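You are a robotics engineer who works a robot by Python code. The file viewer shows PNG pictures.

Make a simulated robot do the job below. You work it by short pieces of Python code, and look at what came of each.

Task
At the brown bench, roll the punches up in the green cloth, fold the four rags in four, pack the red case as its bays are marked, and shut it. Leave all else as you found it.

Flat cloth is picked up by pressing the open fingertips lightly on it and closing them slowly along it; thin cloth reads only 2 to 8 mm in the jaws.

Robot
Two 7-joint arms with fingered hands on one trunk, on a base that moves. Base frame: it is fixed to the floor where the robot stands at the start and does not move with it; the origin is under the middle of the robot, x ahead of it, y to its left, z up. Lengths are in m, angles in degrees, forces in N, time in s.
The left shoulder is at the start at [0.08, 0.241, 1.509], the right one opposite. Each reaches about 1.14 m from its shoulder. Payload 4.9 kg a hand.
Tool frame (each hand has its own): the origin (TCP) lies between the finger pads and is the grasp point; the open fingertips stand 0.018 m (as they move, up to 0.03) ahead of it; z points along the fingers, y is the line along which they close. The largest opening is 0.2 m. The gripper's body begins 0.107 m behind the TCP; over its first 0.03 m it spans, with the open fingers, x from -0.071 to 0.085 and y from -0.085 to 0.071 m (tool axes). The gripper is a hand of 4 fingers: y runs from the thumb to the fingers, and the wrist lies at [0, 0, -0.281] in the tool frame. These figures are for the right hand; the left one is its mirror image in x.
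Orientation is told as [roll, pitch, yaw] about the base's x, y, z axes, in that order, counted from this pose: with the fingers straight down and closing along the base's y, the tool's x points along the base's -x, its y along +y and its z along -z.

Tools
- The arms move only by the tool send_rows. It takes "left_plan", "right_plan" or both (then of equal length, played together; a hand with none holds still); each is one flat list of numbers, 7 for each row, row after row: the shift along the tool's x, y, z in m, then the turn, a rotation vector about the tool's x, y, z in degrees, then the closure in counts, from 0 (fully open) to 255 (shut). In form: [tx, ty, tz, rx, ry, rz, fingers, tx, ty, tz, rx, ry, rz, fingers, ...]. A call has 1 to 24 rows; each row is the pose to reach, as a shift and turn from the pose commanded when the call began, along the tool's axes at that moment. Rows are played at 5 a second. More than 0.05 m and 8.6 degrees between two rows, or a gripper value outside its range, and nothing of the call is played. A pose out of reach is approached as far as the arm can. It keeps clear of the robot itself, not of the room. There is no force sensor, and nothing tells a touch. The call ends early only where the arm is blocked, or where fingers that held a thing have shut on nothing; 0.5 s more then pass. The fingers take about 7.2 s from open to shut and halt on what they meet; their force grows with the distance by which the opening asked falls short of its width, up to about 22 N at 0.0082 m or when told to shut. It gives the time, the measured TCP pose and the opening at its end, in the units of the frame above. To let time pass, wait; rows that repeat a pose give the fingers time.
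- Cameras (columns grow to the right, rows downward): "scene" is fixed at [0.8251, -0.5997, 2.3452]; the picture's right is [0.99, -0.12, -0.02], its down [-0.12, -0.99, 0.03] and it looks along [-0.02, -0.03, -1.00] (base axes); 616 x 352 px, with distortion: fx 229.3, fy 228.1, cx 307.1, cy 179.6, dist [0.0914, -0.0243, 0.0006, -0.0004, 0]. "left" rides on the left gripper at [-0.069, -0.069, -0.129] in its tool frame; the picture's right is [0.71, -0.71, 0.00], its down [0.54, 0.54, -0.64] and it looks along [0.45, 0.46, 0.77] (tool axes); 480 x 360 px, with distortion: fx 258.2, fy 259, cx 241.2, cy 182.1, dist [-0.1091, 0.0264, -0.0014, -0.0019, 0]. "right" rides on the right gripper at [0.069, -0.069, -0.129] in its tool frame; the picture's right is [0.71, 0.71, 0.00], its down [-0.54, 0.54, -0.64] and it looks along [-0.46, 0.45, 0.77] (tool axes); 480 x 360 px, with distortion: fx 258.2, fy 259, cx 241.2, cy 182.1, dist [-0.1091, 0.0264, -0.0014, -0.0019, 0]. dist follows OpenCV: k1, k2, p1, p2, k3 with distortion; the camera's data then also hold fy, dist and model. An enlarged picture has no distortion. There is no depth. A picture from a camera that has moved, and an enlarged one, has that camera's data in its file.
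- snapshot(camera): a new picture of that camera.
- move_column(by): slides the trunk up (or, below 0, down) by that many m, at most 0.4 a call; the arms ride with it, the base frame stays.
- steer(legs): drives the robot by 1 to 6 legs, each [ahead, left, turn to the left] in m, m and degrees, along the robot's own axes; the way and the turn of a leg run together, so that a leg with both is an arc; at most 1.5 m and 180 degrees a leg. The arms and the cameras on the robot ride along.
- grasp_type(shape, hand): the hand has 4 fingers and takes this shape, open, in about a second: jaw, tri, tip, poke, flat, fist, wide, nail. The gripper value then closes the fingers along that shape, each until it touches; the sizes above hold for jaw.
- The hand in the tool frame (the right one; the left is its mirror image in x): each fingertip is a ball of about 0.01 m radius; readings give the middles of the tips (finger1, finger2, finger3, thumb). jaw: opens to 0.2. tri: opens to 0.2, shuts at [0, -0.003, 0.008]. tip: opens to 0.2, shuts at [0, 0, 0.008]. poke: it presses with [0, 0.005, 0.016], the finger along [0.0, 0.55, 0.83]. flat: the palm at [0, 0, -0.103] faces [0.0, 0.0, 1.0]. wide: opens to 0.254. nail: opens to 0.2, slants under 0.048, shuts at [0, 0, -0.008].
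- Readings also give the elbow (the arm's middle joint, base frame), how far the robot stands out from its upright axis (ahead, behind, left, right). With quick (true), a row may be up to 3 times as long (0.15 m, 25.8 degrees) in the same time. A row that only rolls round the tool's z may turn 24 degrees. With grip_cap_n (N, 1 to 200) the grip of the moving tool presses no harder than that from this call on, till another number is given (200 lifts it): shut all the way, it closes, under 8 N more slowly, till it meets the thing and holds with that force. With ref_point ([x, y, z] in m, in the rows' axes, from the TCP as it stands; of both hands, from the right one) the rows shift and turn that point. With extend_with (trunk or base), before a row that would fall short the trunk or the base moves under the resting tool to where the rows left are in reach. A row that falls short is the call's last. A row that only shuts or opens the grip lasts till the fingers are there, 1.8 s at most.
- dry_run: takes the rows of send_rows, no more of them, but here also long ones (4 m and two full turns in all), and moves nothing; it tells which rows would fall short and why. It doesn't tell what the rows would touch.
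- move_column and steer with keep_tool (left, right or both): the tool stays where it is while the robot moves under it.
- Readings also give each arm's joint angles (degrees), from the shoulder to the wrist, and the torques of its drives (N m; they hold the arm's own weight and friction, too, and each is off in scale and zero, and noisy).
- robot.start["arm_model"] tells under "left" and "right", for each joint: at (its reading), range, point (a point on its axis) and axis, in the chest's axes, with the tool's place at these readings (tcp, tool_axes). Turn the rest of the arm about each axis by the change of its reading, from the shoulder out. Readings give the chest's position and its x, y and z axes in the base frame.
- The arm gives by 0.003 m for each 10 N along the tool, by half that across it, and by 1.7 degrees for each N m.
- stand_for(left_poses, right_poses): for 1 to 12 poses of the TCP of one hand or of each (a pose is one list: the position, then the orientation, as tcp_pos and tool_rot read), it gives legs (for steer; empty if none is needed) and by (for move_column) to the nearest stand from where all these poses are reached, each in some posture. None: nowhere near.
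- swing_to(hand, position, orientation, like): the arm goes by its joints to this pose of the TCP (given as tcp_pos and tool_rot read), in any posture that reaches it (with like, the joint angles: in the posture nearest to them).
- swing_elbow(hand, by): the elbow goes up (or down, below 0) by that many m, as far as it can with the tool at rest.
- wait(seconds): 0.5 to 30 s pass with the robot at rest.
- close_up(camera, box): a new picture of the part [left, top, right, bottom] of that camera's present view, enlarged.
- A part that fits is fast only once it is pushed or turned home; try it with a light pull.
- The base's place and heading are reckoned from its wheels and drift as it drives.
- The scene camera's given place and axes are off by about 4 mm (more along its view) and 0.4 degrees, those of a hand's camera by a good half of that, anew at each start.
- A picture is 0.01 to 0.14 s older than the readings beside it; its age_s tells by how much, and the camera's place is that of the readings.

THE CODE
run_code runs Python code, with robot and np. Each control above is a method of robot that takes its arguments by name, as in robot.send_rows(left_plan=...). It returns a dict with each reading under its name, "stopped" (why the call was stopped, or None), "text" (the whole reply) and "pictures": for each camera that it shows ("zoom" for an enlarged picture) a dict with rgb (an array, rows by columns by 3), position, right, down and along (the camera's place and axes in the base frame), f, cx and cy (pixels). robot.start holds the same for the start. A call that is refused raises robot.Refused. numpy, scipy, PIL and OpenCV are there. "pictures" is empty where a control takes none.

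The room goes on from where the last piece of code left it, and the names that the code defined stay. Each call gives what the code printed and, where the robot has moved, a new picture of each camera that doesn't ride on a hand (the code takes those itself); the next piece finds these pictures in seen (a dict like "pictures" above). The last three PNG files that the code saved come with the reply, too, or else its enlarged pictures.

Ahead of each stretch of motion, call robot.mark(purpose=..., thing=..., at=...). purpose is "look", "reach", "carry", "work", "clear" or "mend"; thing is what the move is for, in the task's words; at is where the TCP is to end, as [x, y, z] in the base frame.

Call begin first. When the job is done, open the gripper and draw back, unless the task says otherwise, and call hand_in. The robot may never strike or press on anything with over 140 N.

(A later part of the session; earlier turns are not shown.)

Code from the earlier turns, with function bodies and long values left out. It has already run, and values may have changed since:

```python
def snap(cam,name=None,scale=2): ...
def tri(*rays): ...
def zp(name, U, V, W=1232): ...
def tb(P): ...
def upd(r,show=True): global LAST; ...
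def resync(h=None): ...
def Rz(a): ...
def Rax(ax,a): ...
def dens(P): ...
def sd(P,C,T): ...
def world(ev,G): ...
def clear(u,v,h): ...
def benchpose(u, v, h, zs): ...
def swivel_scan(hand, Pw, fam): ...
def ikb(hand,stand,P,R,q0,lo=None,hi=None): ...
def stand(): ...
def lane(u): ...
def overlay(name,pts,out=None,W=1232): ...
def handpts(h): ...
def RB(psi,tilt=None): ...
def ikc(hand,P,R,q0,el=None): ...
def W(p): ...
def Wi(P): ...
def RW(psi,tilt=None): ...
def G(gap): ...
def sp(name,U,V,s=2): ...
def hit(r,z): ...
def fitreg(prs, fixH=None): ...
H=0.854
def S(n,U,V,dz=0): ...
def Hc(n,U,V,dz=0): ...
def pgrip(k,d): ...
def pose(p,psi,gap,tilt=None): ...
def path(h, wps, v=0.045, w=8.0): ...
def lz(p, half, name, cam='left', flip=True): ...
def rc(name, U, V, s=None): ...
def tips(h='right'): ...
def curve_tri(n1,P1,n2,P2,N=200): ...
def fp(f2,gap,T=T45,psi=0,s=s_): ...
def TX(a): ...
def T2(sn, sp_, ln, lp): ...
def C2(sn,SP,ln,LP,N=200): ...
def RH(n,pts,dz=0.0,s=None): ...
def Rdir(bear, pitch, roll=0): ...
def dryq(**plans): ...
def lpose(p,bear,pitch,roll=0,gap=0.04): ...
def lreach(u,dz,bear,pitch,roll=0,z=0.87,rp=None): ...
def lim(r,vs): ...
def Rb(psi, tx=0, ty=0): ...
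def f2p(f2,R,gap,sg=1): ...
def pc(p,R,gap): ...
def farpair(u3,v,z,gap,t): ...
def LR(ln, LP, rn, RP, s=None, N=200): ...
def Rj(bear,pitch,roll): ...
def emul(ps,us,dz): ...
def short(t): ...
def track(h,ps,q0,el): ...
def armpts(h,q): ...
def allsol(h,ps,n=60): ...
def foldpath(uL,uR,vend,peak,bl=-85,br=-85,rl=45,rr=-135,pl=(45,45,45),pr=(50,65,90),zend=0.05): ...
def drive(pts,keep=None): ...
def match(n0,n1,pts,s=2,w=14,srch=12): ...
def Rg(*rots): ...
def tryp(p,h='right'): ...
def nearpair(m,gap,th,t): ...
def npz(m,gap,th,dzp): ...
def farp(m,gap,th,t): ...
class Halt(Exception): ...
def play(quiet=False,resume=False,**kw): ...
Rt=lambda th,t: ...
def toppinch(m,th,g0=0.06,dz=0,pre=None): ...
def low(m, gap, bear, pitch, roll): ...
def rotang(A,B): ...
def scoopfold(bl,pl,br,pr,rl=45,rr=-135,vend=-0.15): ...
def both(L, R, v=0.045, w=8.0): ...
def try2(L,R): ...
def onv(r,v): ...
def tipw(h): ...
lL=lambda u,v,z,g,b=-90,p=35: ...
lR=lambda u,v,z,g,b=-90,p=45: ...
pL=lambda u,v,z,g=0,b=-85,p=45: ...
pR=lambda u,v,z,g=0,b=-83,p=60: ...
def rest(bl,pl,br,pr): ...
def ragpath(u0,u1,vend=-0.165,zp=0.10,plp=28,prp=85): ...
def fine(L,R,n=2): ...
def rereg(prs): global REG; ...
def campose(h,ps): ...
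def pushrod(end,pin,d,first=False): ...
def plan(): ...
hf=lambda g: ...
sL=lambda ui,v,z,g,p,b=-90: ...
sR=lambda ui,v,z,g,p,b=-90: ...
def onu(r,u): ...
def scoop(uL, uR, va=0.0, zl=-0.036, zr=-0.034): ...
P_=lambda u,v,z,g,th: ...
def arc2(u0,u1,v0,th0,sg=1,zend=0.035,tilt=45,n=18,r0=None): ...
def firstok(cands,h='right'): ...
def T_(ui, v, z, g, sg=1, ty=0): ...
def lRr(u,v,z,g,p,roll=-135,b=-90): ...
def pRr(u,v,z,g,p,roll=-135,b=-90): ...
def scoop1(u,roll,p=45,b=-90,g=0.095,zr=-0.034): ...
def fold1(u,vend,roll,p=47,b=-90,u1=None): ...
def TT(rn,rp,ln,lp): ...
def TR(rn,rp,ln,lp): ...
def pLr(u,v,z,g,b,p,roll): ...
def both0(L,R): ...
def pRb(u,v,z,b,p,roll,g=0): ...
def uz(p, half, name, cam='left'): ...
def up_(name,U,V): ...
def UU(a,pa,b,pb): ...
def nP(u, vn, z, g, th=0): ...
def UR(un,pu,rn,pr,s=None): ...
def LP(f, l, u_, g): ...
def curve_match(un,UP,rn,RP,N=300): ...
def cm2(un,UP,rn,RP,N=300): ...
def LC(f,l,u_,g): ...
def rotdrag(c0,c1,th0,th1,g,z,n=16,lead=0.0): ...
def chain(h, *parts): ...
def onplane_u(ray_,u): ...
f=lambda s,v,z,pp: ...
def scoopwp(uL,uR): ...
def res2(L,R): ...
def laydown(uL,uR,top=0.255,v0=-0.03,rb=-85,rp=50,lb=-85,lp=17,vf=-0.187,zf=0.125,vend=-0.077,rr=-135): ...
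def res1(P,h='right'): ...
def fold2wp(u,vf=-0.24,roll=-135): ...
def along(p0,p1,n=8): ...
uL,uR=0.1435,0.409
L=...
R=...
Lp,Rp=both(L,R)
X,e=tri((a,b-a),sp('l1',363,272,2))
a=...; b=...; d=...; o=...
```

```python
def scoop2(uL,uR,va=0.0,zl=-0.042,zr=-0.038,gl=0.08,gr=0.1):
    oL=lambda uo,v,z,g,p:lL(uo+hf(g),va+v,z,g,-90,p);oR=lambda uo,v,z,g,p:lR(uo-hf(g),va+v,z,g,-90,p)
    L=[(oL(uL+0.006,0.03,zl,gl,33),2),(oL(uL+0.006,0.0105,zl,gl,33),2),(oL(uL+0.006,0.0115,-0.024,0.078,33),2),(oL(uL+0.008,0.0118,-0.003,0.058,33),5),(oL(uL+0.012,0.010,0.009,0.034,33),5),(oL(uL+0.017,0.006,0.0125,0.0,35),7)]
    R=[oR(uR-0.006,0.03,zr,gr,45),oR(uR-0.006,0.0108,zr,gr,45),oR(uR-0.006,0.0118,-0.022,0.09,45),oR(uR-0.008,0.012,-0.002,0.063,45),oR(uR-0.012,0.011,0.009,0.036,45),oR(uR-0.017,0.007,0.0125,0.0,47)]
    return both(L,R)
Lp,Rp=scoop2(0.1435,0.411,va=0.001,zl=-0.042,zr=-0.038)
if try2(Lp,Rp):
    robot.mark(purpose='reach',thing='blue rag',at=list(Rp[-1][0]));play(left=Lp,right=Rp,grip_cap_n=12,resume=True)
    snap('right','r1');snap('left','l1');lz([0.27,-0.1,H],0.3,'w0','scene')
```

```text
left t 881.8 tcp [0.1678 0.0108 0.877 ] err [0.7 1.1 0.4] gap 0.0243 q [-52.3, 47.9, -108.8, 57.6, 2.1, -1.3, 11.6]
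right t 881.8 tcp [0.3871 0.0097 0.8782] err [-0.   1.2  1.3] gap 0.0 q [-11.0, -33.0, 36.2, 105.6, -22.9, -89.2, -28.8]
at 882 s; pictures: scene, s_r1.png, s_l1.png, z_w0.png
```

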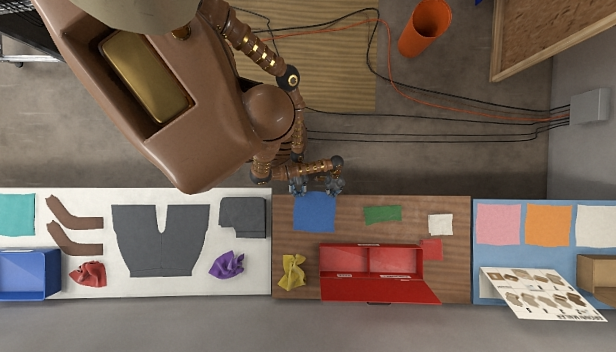

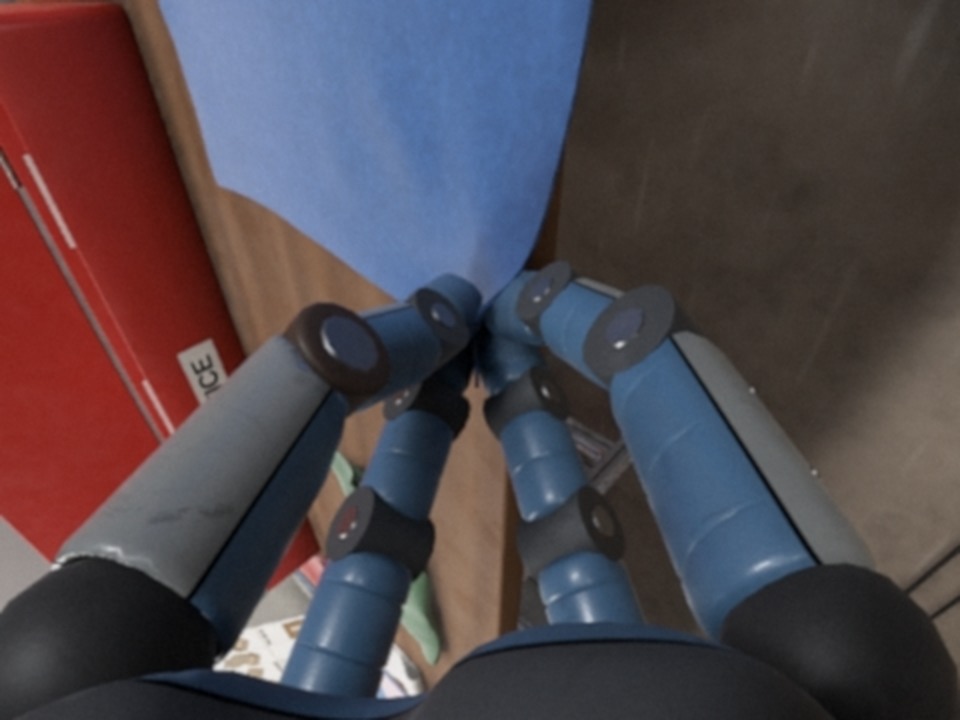

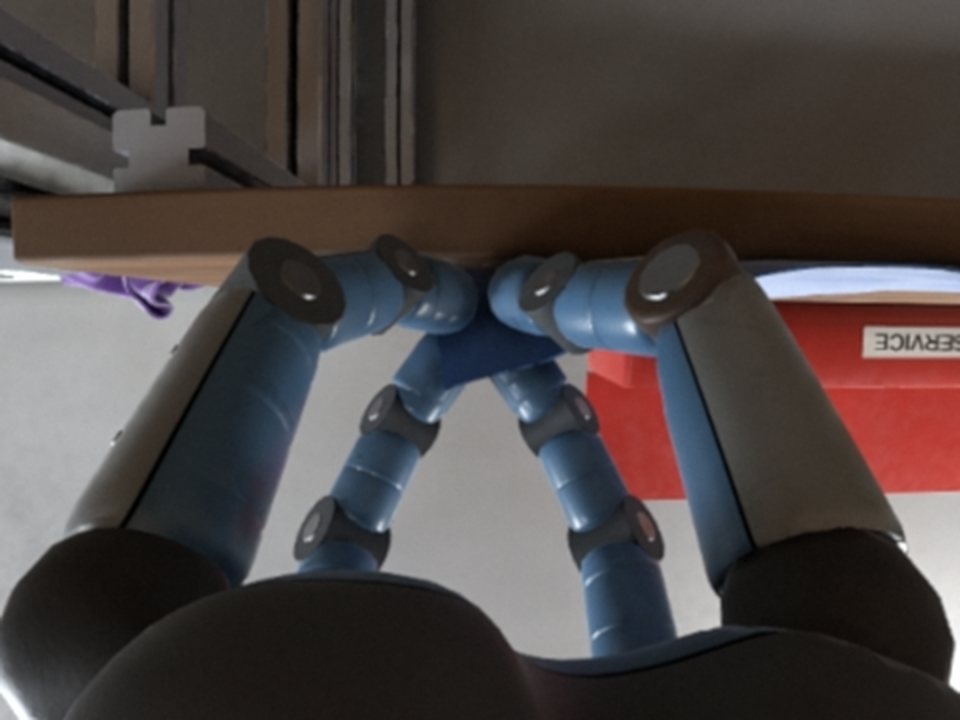

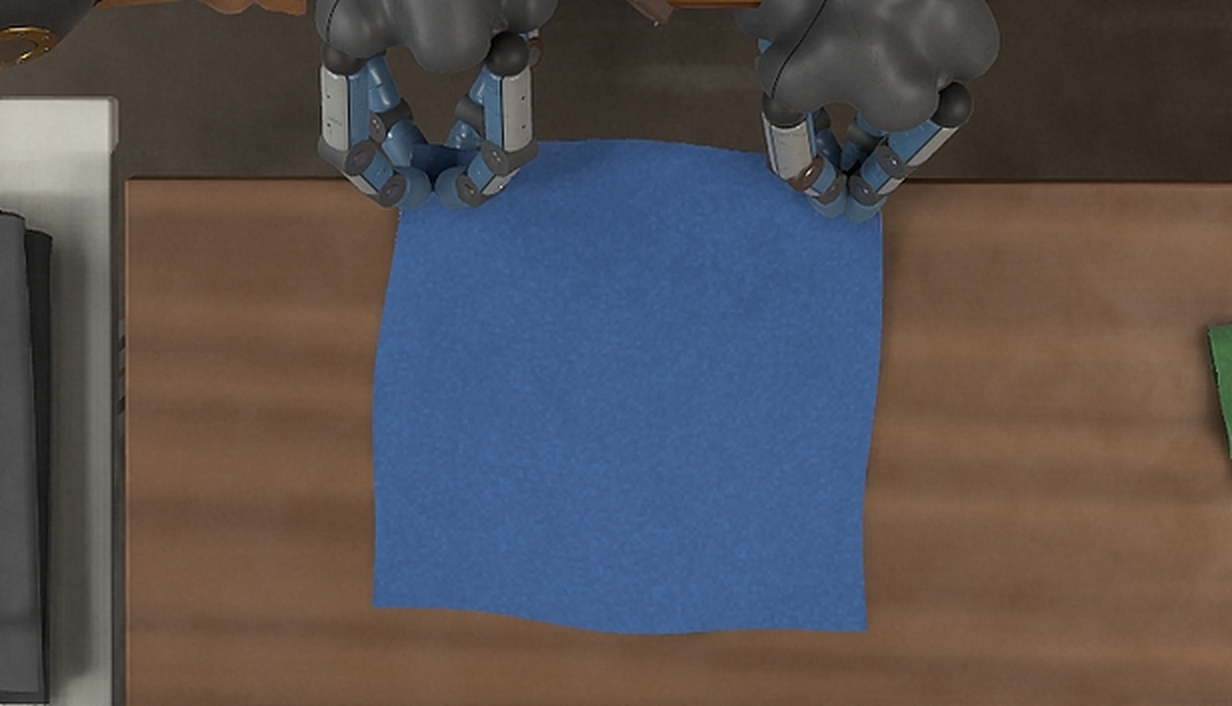

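```python
print(tipw('left'),tipw('right'));r=robot.snapshot(camera='left');upd(r);print(r.get('left_finger_gap'),tipw('left'));print(r['text'][:1500])
```

```text
[[ 0.1581  0.0125  0.0118]
 [ 0.156  -0.0002  0.0295]
 [ 0.1776  0.0012  0.0286]
 [ 0.1798  0.0126  0.0095]] [[ 0.3789  0.0118  0.0088]
 [ 0.3932  0.0071  0.0088]
 [ 0.3939 -0.0057  0.0208]
 [ 0.3798 -0.0036  0.0211]]
None [[ 0.1581  0.0125  0.0118]
 [ 0.156  -0.0002  0.0295]
 [ 0.1776  0.0012  0.0286]
 [ 0.1798  0.0126  0.0095]]
taken
at 882 s; pictures: none, as the robot has not moved
```

```python
Lp,Rp=both([(pL(0.1675,0.004,0.032,0,-90,35),4)],[pR(0.387,0.003,0.032,0,-90,47)])
robot.mark(purpose='work',thing='blue rag',at=list(Rp[-1][0]));play(left=Lp,right=Rp,grip_cap_n=14,resume=True)
print(tipw('left'),tipw('right'));snap('right','r1');snap('left','l1')
```

```text
left t 883.1 tcp [0.1676 0.0123 0.891 ] err [0.4 1.7 0.4] gap 0.0222 q [-50.7, 49.5, -110.4, 61.1, 2.8, -3.2, 12.1]
right t 883.1 tcp [0.3868 0.0094 0.8923] err [-0.1  0.9  0.4] gap 0.0 q [-10.7, -33.6, 36.4, 107.9, -22.6, -90.6, -29.8]
[[0.1589 0.0153 0.0268]
 [0.1585 0.0037 0.0425]
 [0.1768 0.0037 0.0423]
 [0.1786 0.0146 0.025 ]] [[ 0.3786  0.0106  0.0233]
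 [ 0.391   0.0066  0.0249]
 [ 0.3925 -0.007   0.0352]
 [ 0.3788 -0.0037  0.0354]]
at 883 s; pictures: scene, s_r1.png, s_l1.png
```

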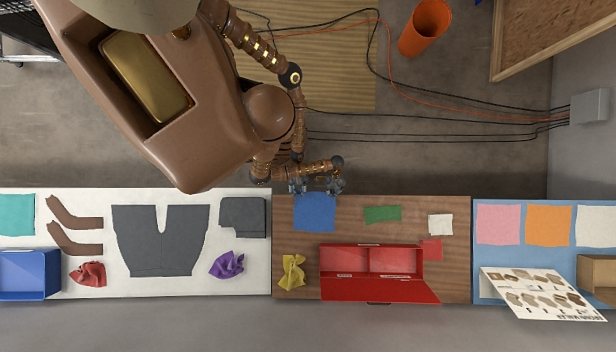

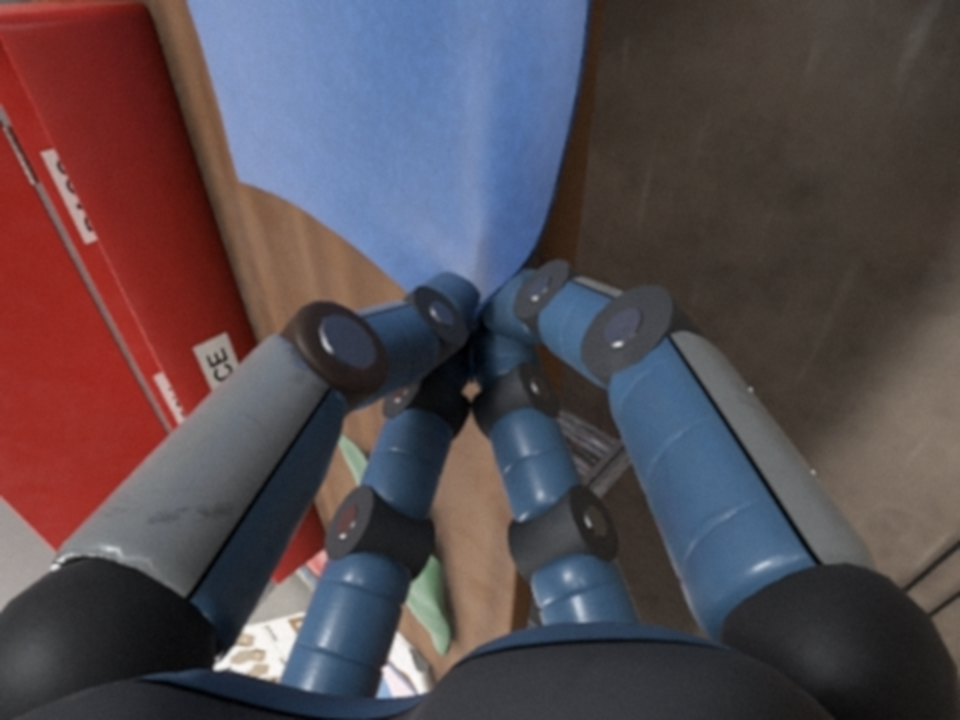

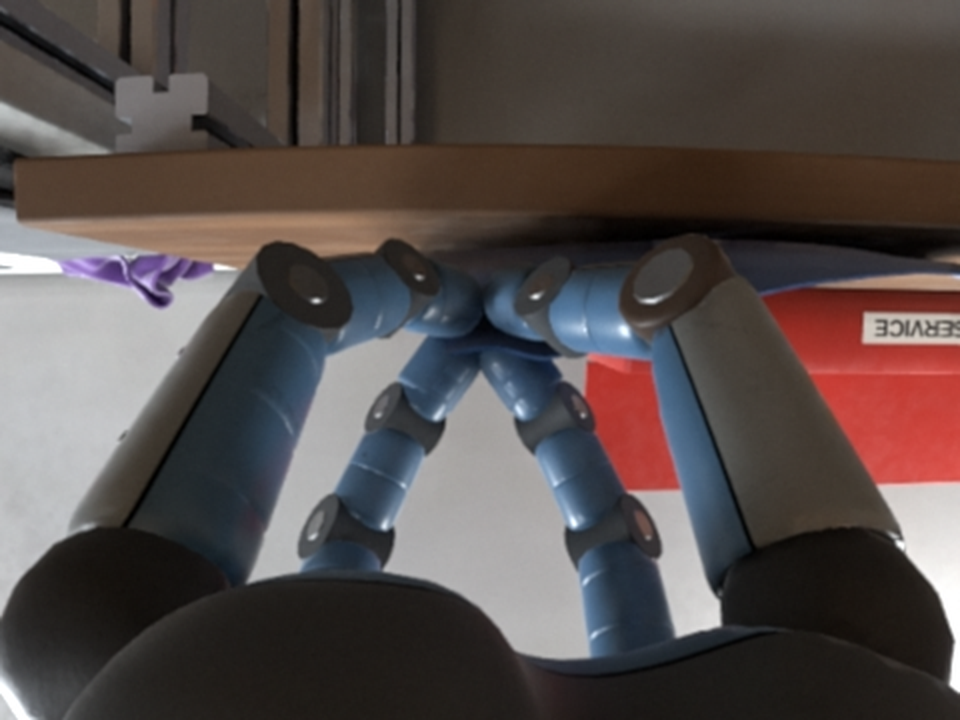

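```python
uL,uR=0.1675,0.387
def lift_(top,v0,lp,rp=50,rb=-82,lb=-85):
    return [pL(uL,0.0,0.1,0,-88,27),pL(uL,v0+0.008,0.19,0,lb,lp+6),pL(uL,v0,top,0,lb,lp)],[pR(uR,0.0,0.1,0,-88,48),pR(uR,v0+0.008,0.19,0,rb,rp),pR(uR,v0,top,0,rb,rp)]
def lay_(v0,top,lp,vf=-0.18,zf=0.125,vend=-0.07,rb=-82):
    pts=[(v0-0.05,top-0.03,lp+2,50),(vf+0.035,zf+0.045,18,50),(vf,zf,22,50),(vf+0.02,zf-0.016,25,50),(vf+0.052,zf-0.04,28,51),(vend-0.028,0.056,31,52),(vend,0.028,34,54)]
    return [pL(uL,v,z,0,-85,a) for v,z,a,b in pts],[pR(uR,v,z,0,rb,b) for v,z,a,b in pts]
for top,v0,lp in((0.265,-0.02,6),(0.265,-0.03,8),(0.265,-0.04,10),(0.265,-0.05,14),(0.26,-0.03,8),(0.26,-0.04,12)):
    L,R=lift_(top,v0,lp);L2,R2=lay_(v0,top,lp);print(top,v0,lp,res2(L+L2,R+R2))
```

```text
0.265 -0.02 6 OK
0.265 -0.03 8 OK
0.265 -0.04 10 OK
0.265 -0.05 14 OK
0.26 -0.03 8 OK
0.26 -0.04 12 OK
at 883 s; pictures: scene
```

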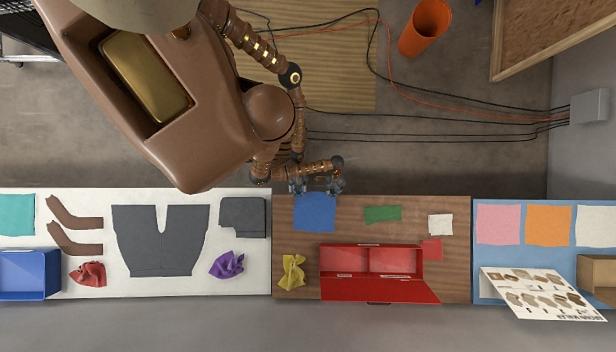

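```python
L,R=lift_(0.265,-0.02,7);L[0]=(L[0],3);L[1]=(L[1],4);L[2]=(L[2],5);Lp,Rp=both(L,R)
if try2(Lp,Rp):
    robot.mark(purpose='work',thing='blue rag',at=list(Rp[-1][0]));play(left=Lp,right=Rp,resume=True)
    import time;time.sleep(1.5)
    snap('right','r1');snap('left','l1');lz([0.27,-0.1,H],0.3,'w0','scene')
```

```text
left t 886.0 tcp [ 0.1673 -0.0104  1.1205] err [0.7 1.7 0.5] gap 0.0171 q [-32.7, 34.7, -93.0, 85.3, -11.0, -1.8, 1.0]
right t 886.0 tcp [ 0.3854 -0.0133  1.1266] err [-0.7  1.7  1.5] gap 0.0 q [-12.2, -41.1, 52.9, 139.5, -9.0, -108.5, -51.7]
at 888 s; pictures: scene, s_r1.png, s_l1.png, z_w0.png
```

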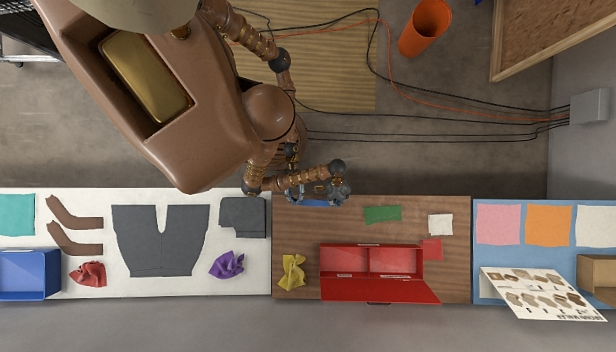

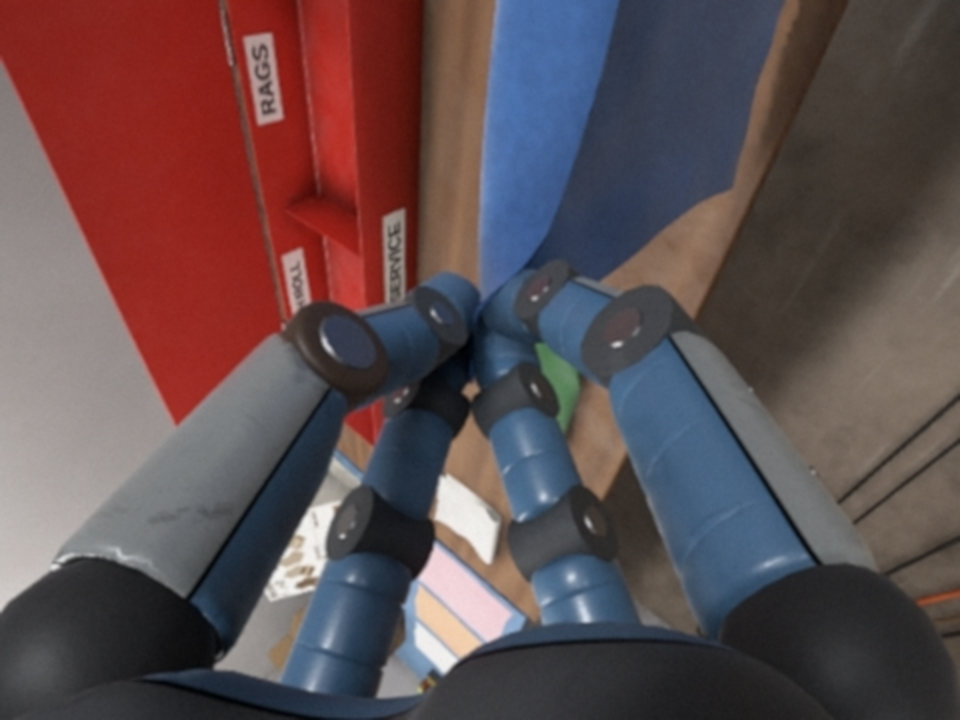

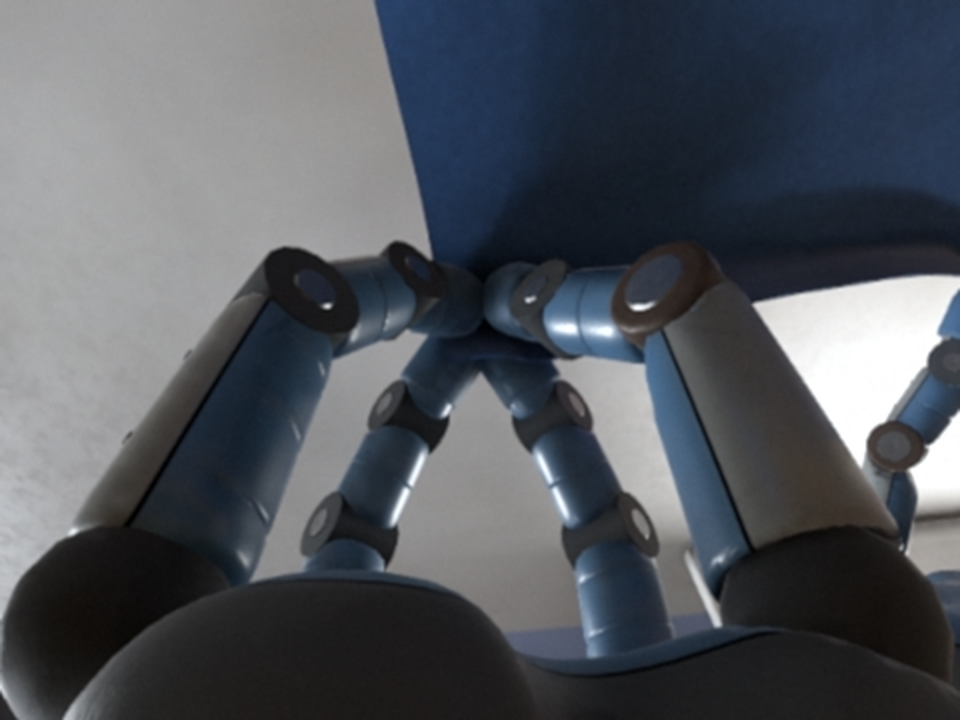

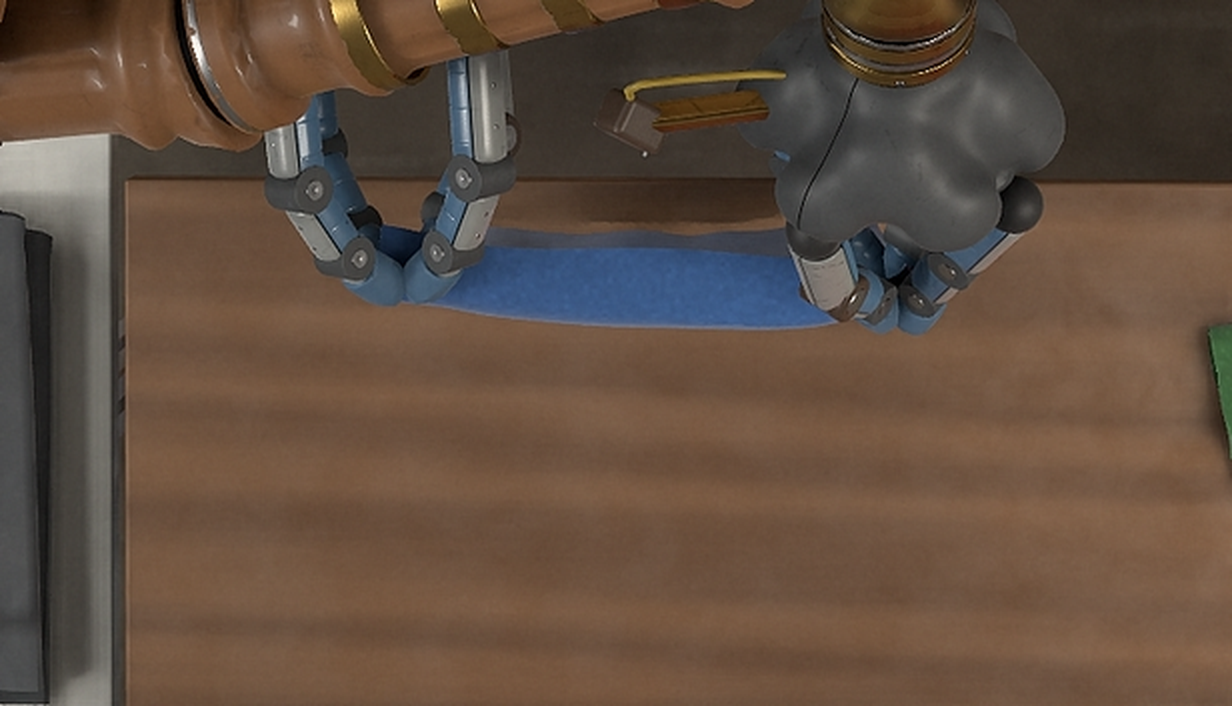

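```python
for u_ in(0.39,0.4,0.41):print(onu(rc('r1',733,188,2),u_).round(4))
print(S('w0',640,232,0.01),S('w0',520,231,0.01),S('w0',770,232,0.01))
time.sleep(1.0);snap('right','r2');lz([0.27,-0.1,H],0.3,'w1','scene')
```

```text
[ 0.39   -0.002   0.0605]
[ 0.4    -0.007   0.0336]
[ 0.41   -0.012   0.0066]
[ 0.2782 -0.0275  0.864 ] [ 0.2134 -0.0272  0.864 ] [ 0.3482 -0.0273  0.864 ]
at 888 s; pictures: s_r2.png, z_w1.png
```

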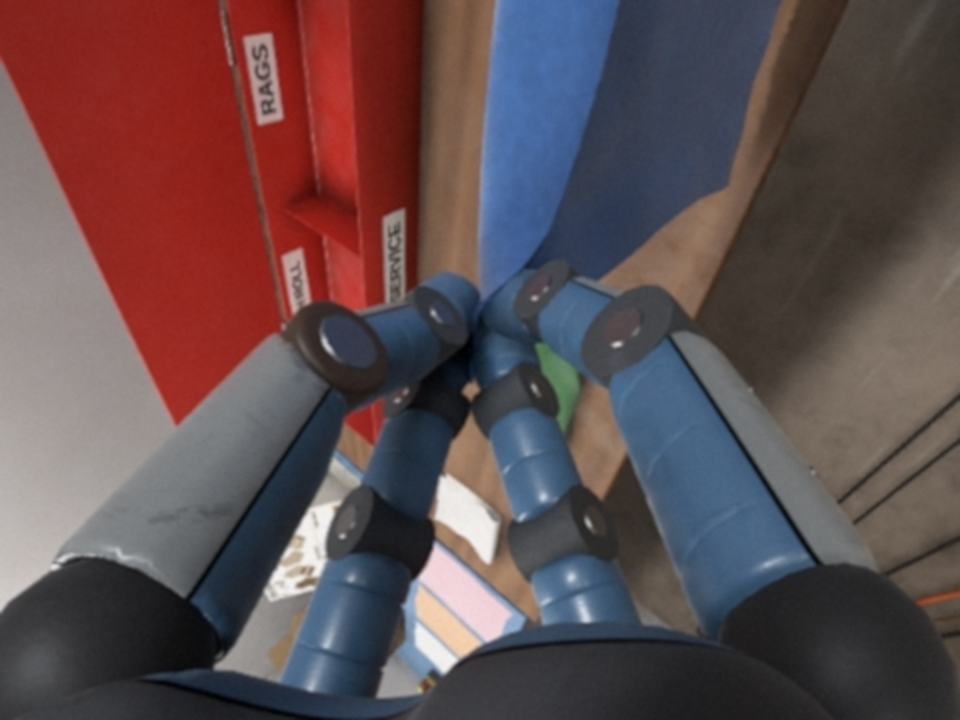

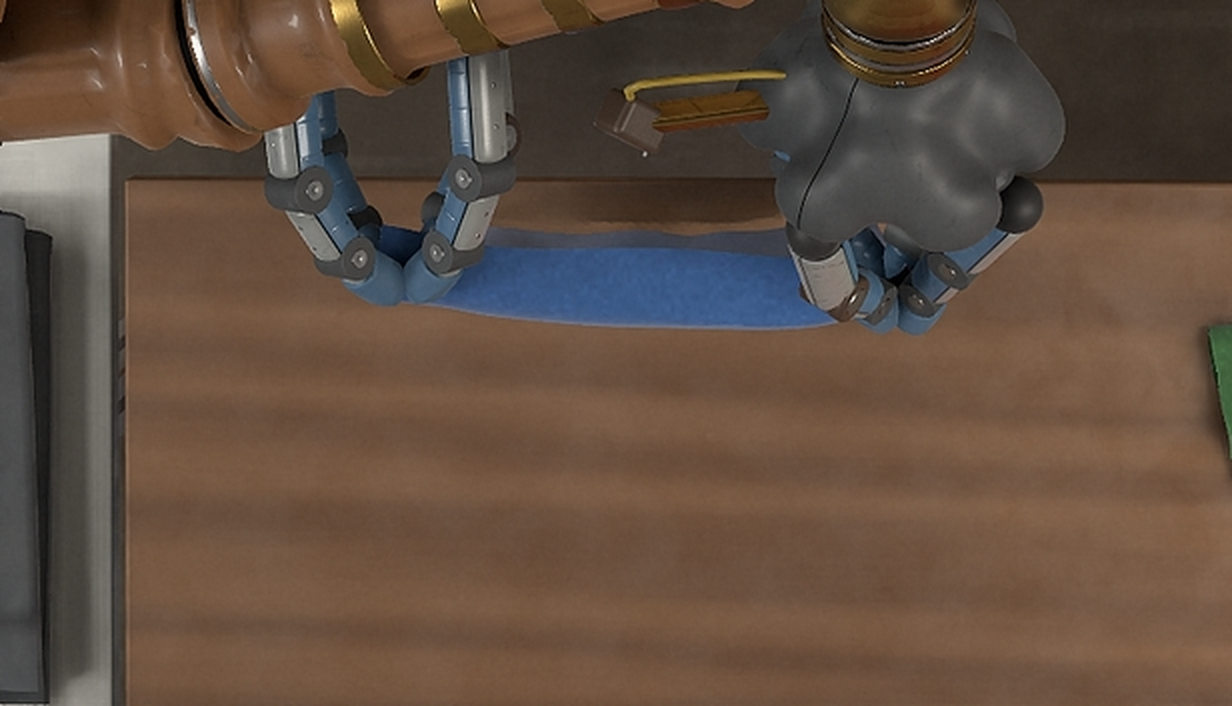

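```python
pts=[(-0.038,0.245,9,50,2),(-0.075,0.221,12,50,2),(-0.12,0.18,17,50,3),(-0.158,0.142,20,50,3),(-0.172,0.124,22,50,2)]
Lp,Rp=both([(pL(uL,v,z,0,-85,a),n) for v,z,a,b,n in pts],[pR(uR,v+0.002,z-0.002,0,-82,b) for v,z,a,b,n in pts])
if try2(Lp,Rp):
    robot.mark(purpose='work',thing='blue rag',at=list(Rp[-1][0]));play(left=Lp,right=Rp,resume=True)
    snap('right','r1');snap('left','l1');lz([0.27,-0.1,H],0.3,'w0','scene')
```

```text
left t 891.6 tcp [ 0.1668 -0.1629  0.9817] err [0.2 1.8 0.7] gap 0.0138 q [-79.7, 44.7, -67.7, 34.7, -6.3, 6.6, 4.8]
right t 891.6 tcp [ 0.3856 -0.1636  0.9833] err [-0.5  1.4  1.2] gap 0.0 q [-11.4, -43.2, 57.9, 112.4, -4.5, -79.4, -52.1]
at 892 s; pictures: scene, s_r1.png, s_l1.png, z_w0.png
```

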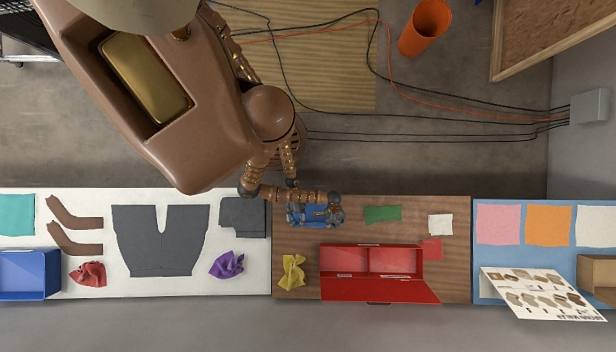

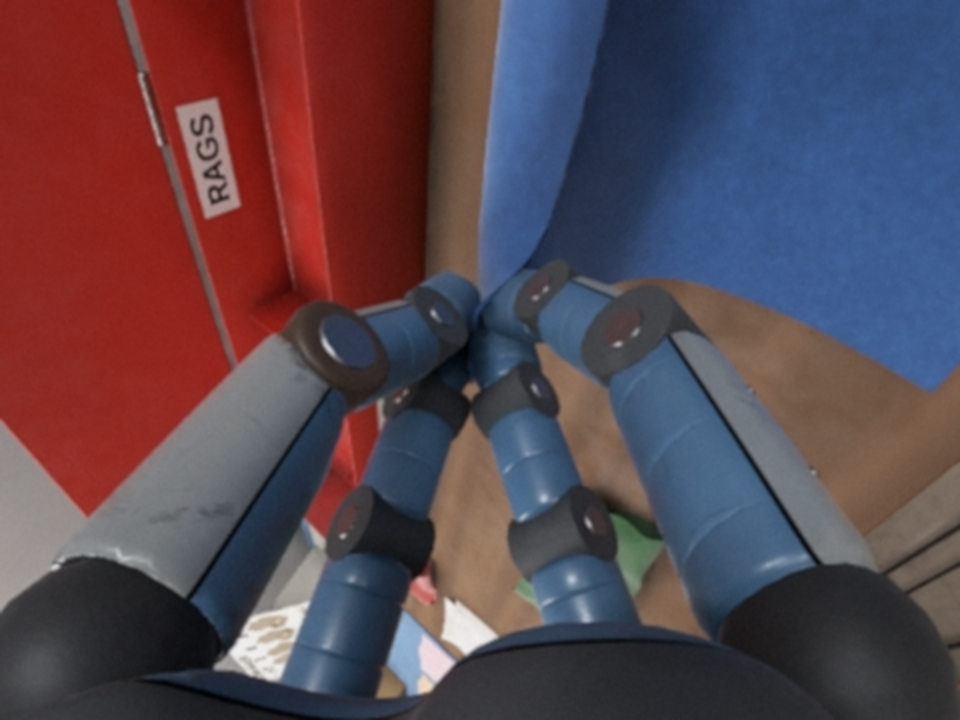

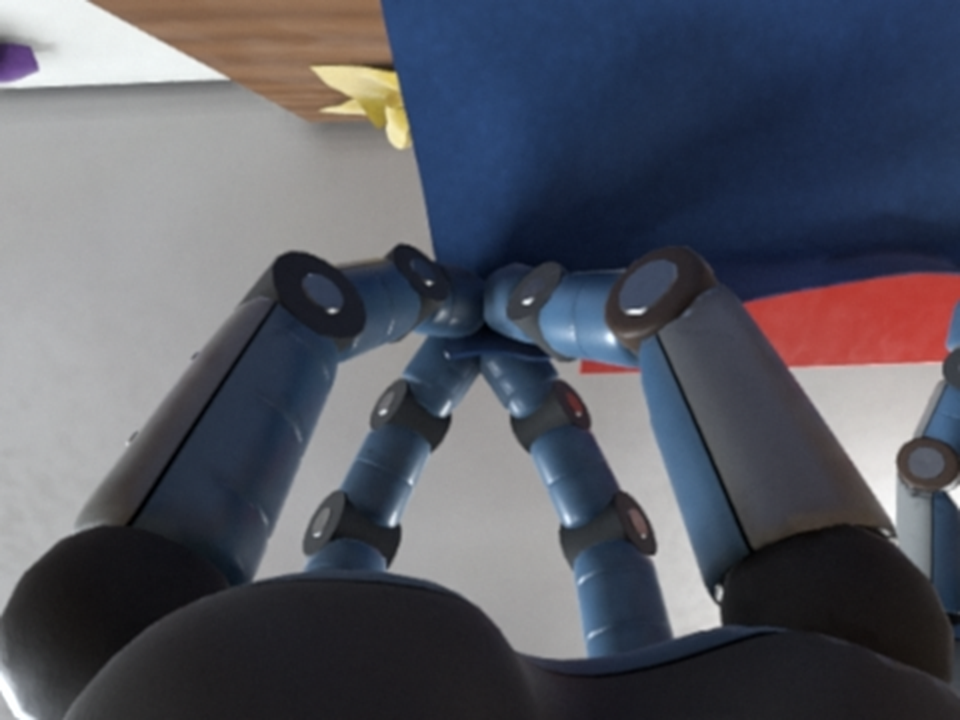

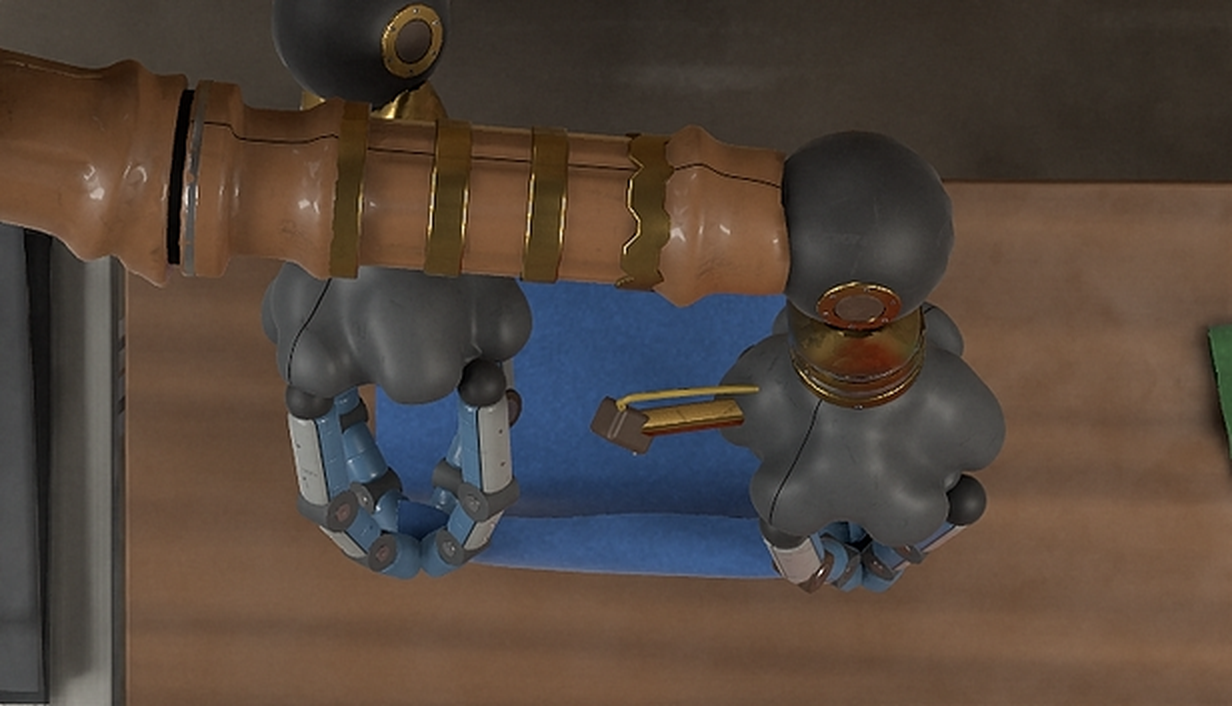

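```python
RH('r1',[(932,391),(959,362),(760,305),(690,280)],0.001,2);print(S('w0',376,440))
lz([0.17,-0.172,H+0.125],0.05,'l2','left',False);lz([0.387,-0.17,H+0.122],0.05,'r2','right',False)
```

```text
(932, 391) [ 0.3997 -0.028 ]
(959, 362) [ 0.3835 -0.0286]
(760, 305) [ 0.4019 -0.1039]
(690, 280) [ 0.4071 -0.1374]
[ 0.1348 -0.1429  0.854 ]
at 892 s; pictures: z_l2.png, z_r2.png
```

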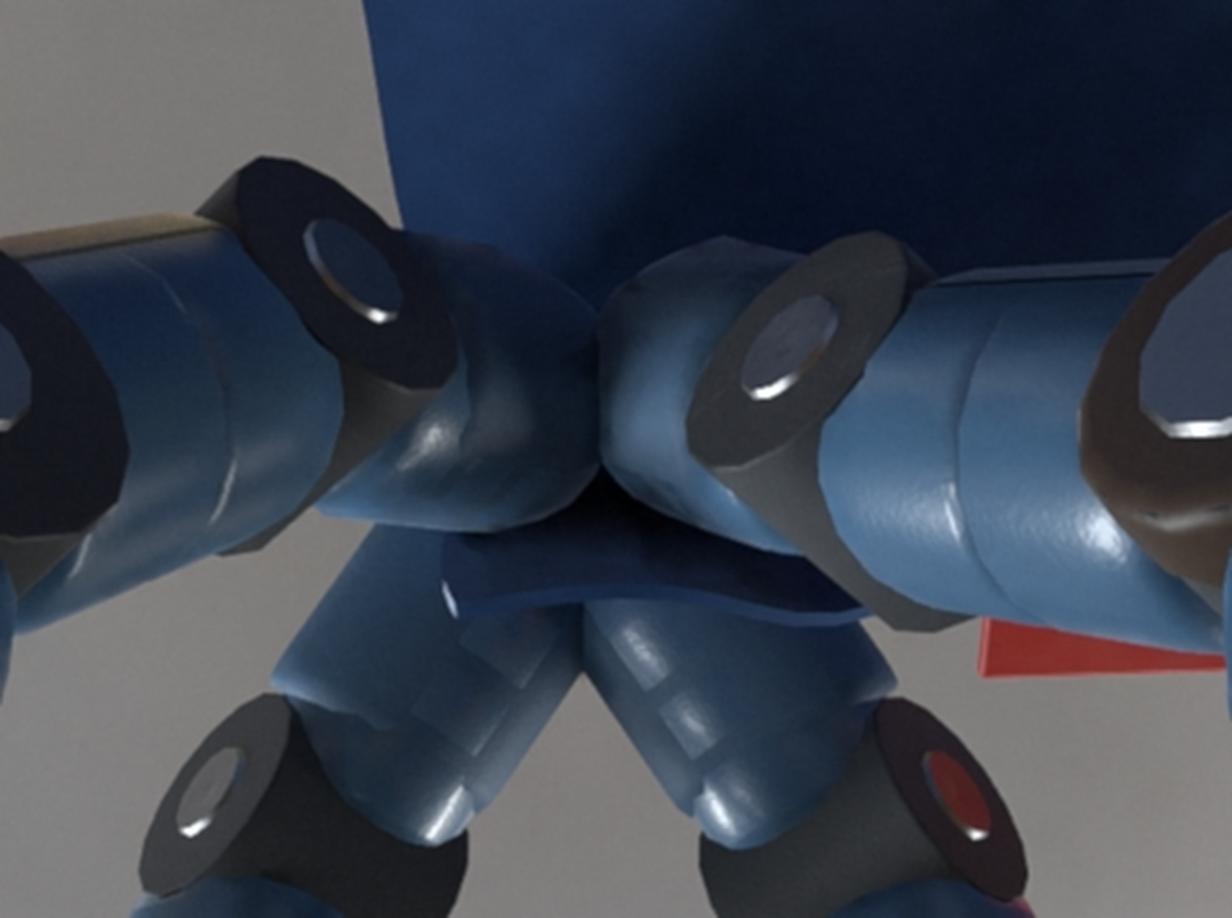

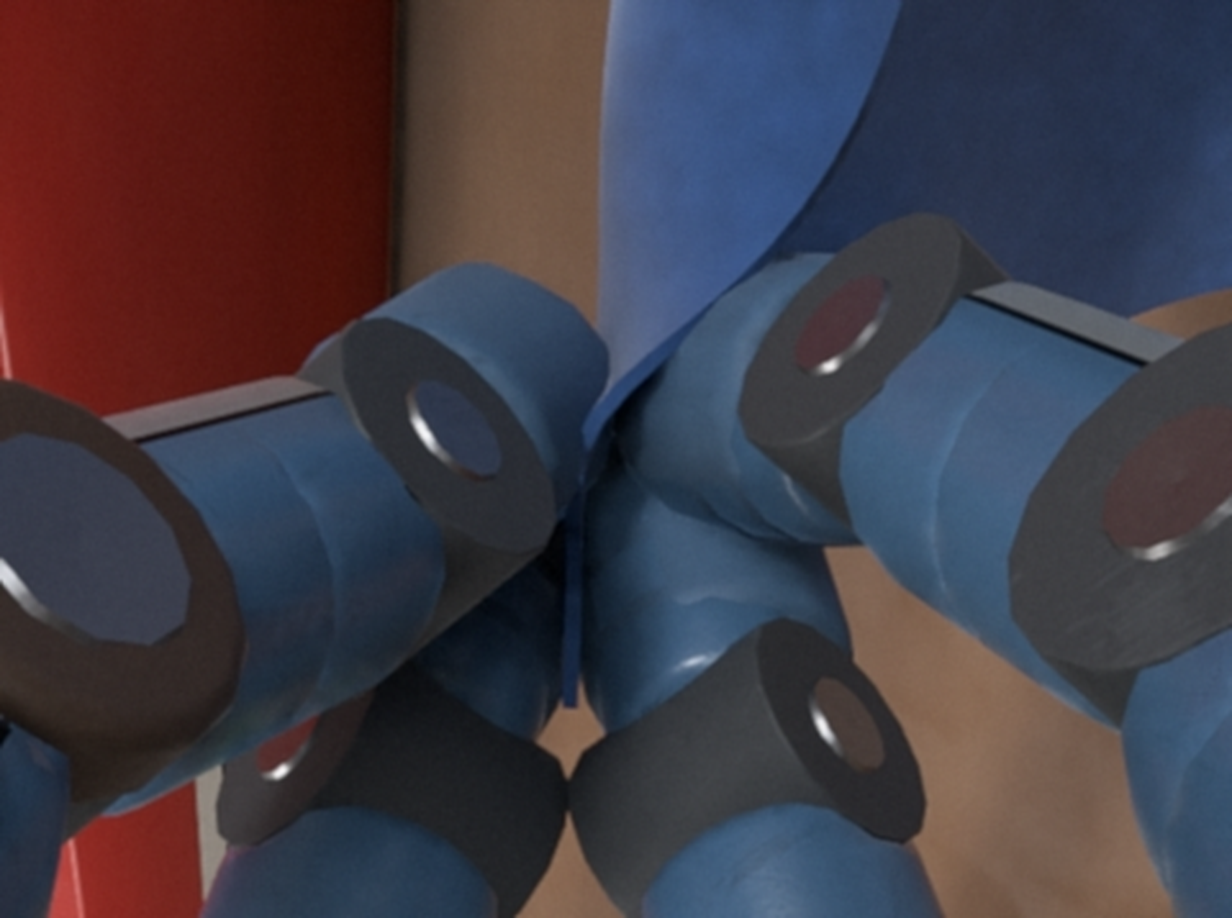

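```python
pts=[(-0.15,0.111,25,50,2,0.002),(-0.115,0.087,28,51,3,0.004),(-0.08,0.056,31,52,3,0.007),(-0.053,0.027,34,54,3,0.008)]
Lp,Rp=both([(pL(uL-d,v,z,0,-85,a),n) for v,z,a,b,n,d in pts],[pR(uR-d,v+0.002,z-0.002,0,-82,b) for v,z,a,b,n,d in pts])
if try2(Lp,Rp):
    robot.mark(purpose='work',thing='blue rag',at=list(Rp[-1][0]));play(left=Lp,right=Rp,resume=True)
    snap('right','r1');snap('left','l1');lz([0.27,-0.1,H],0.3,'w0','scene')
```

```text
left t 895.1 tcp [ 0.1589 -0.0453  0.8855] err [0.1 1.1 0. ] gap 0.0135 q [-61.6, 44.7, -97.3, 51.0, -0.7, -5.0, 12.6]
right t 895.1 tcp [ 0.3787 -0.0447  0.8864] err [0.5 1.6 0.9] gap 0.0 q [-7.0, -38.6, 41.7, 108.8, -12.0, -78.1, -42.2]
at 895 s; pictures: scene, s_r1.png, s_l1.png, z_w0.png
```

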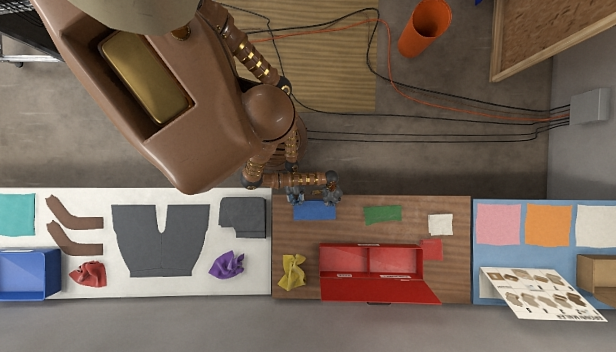

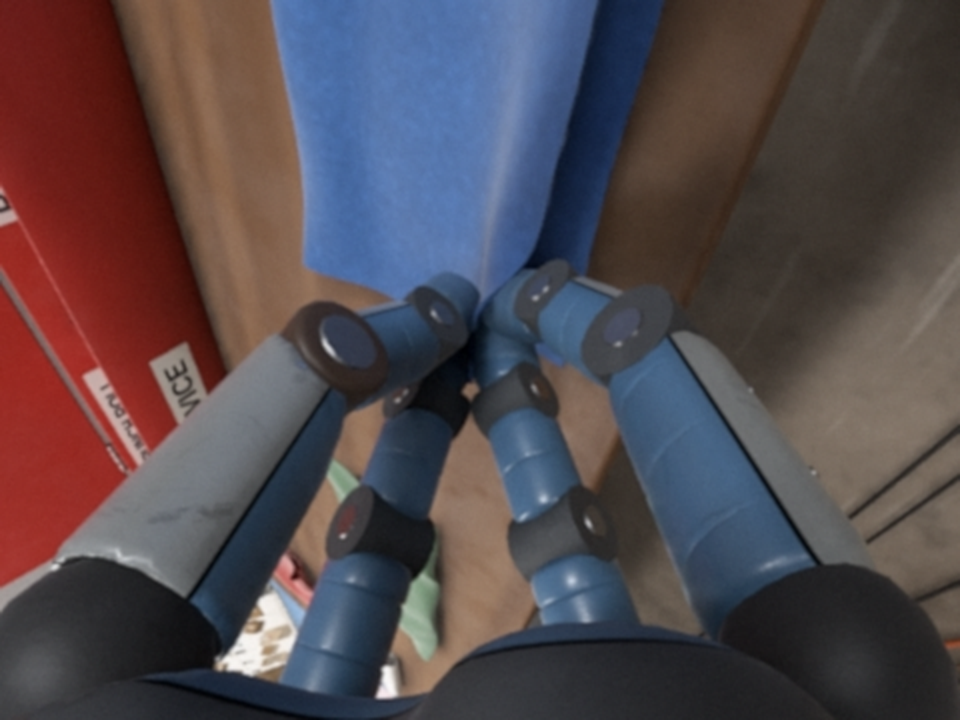

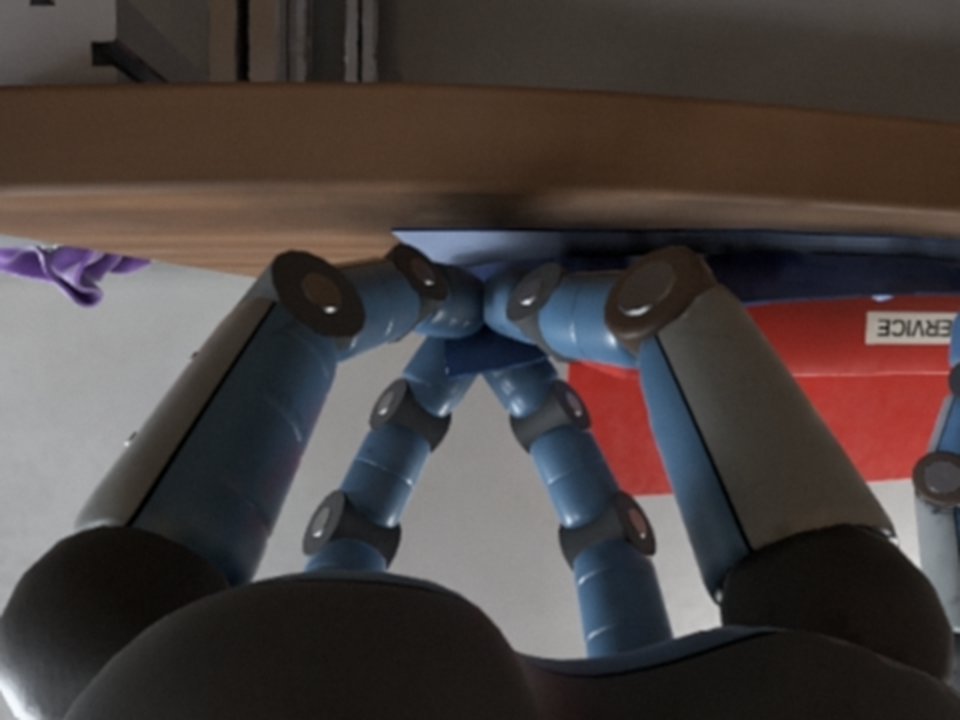

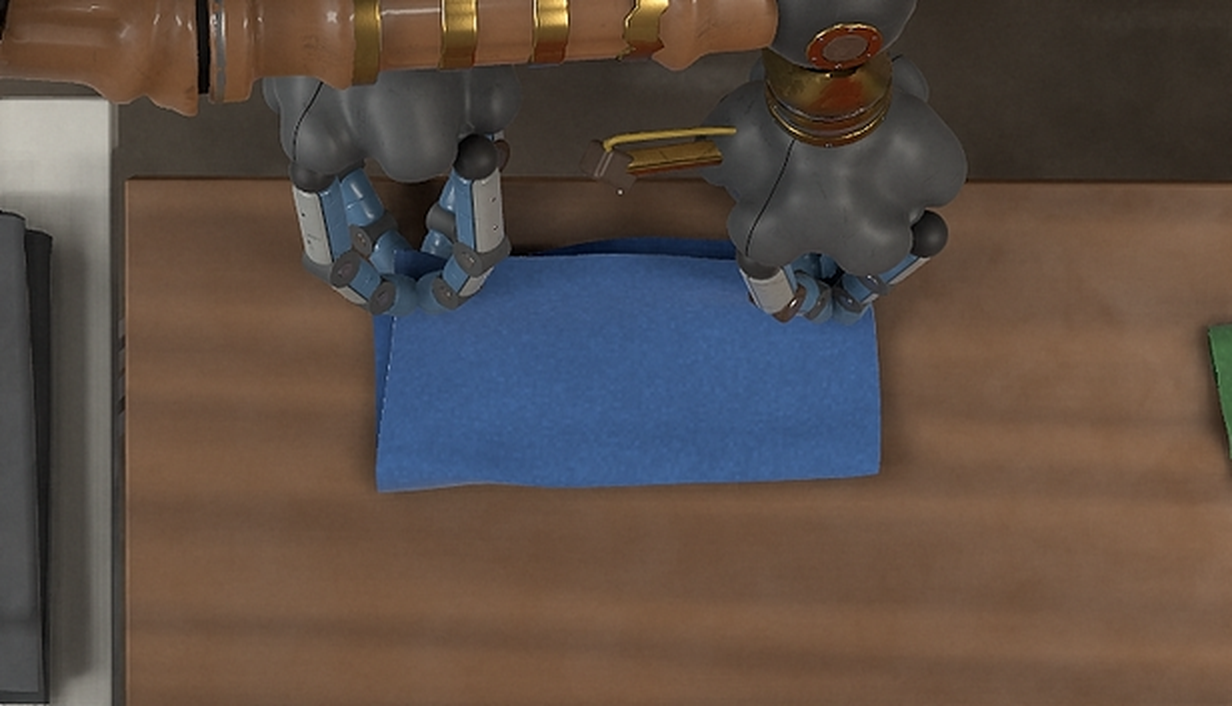

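```python
a,b=uL-0.008,uR-0.008
L=[(lL(a,-0.046,0.0195,0.042,-85,34),7),(lL(a,-0.005,0.02,0.048,-85,34),4),pL(a,0.07,0.075,0.07,-82,38),pL(a,0.18,0.14,0.09,-74,46),pL(0.17,0.25,0.18,0.1,-66,52)]
R=[lR(b,-0.045,0.018,0.04,-82,54),lR(b,0.0,0.02,0.046,-82,54),pR(b,0.01,0.075,0.07,-85,62),pRb(0.34,-0.05,0.11,-88,78,-135-35,0.1),P_(0.28,-0.1,0.1,0.115,88)]
Lp,Rp=both(L,R,w=8.4)
if try2(Lp,Rp):
    robot.mark(purpose='clear',thing='blue rag',at=list(Rp[-1][0]));play(left=Lp,right=Rp,resume=True)
    snap('right','r1');uz([0.27,-0.09,H],0.2,'l1');lz([0.27,-0.1,H],0.3,'w0','scene')
```

```text
left t 902.0 tcp [0.1683 0.2565 1.0404] err [0.5 2.  0.1] gap 0.0993 q [-18.8, 65.9, -124.8, 118.8, 15.5, -53.2, 19.6]
right t 902.0 tcp [ 0.2792 -0.0987  0.9636] err [-0.7  1.4  1.6] gap 0.1146 q [-8.6, -56.0, 64.2, 110.2, 48.8, -81.4, -146.9]
at 902 s; pictures: scene, s_r1.png, z_l1.png, z_w0.png
```

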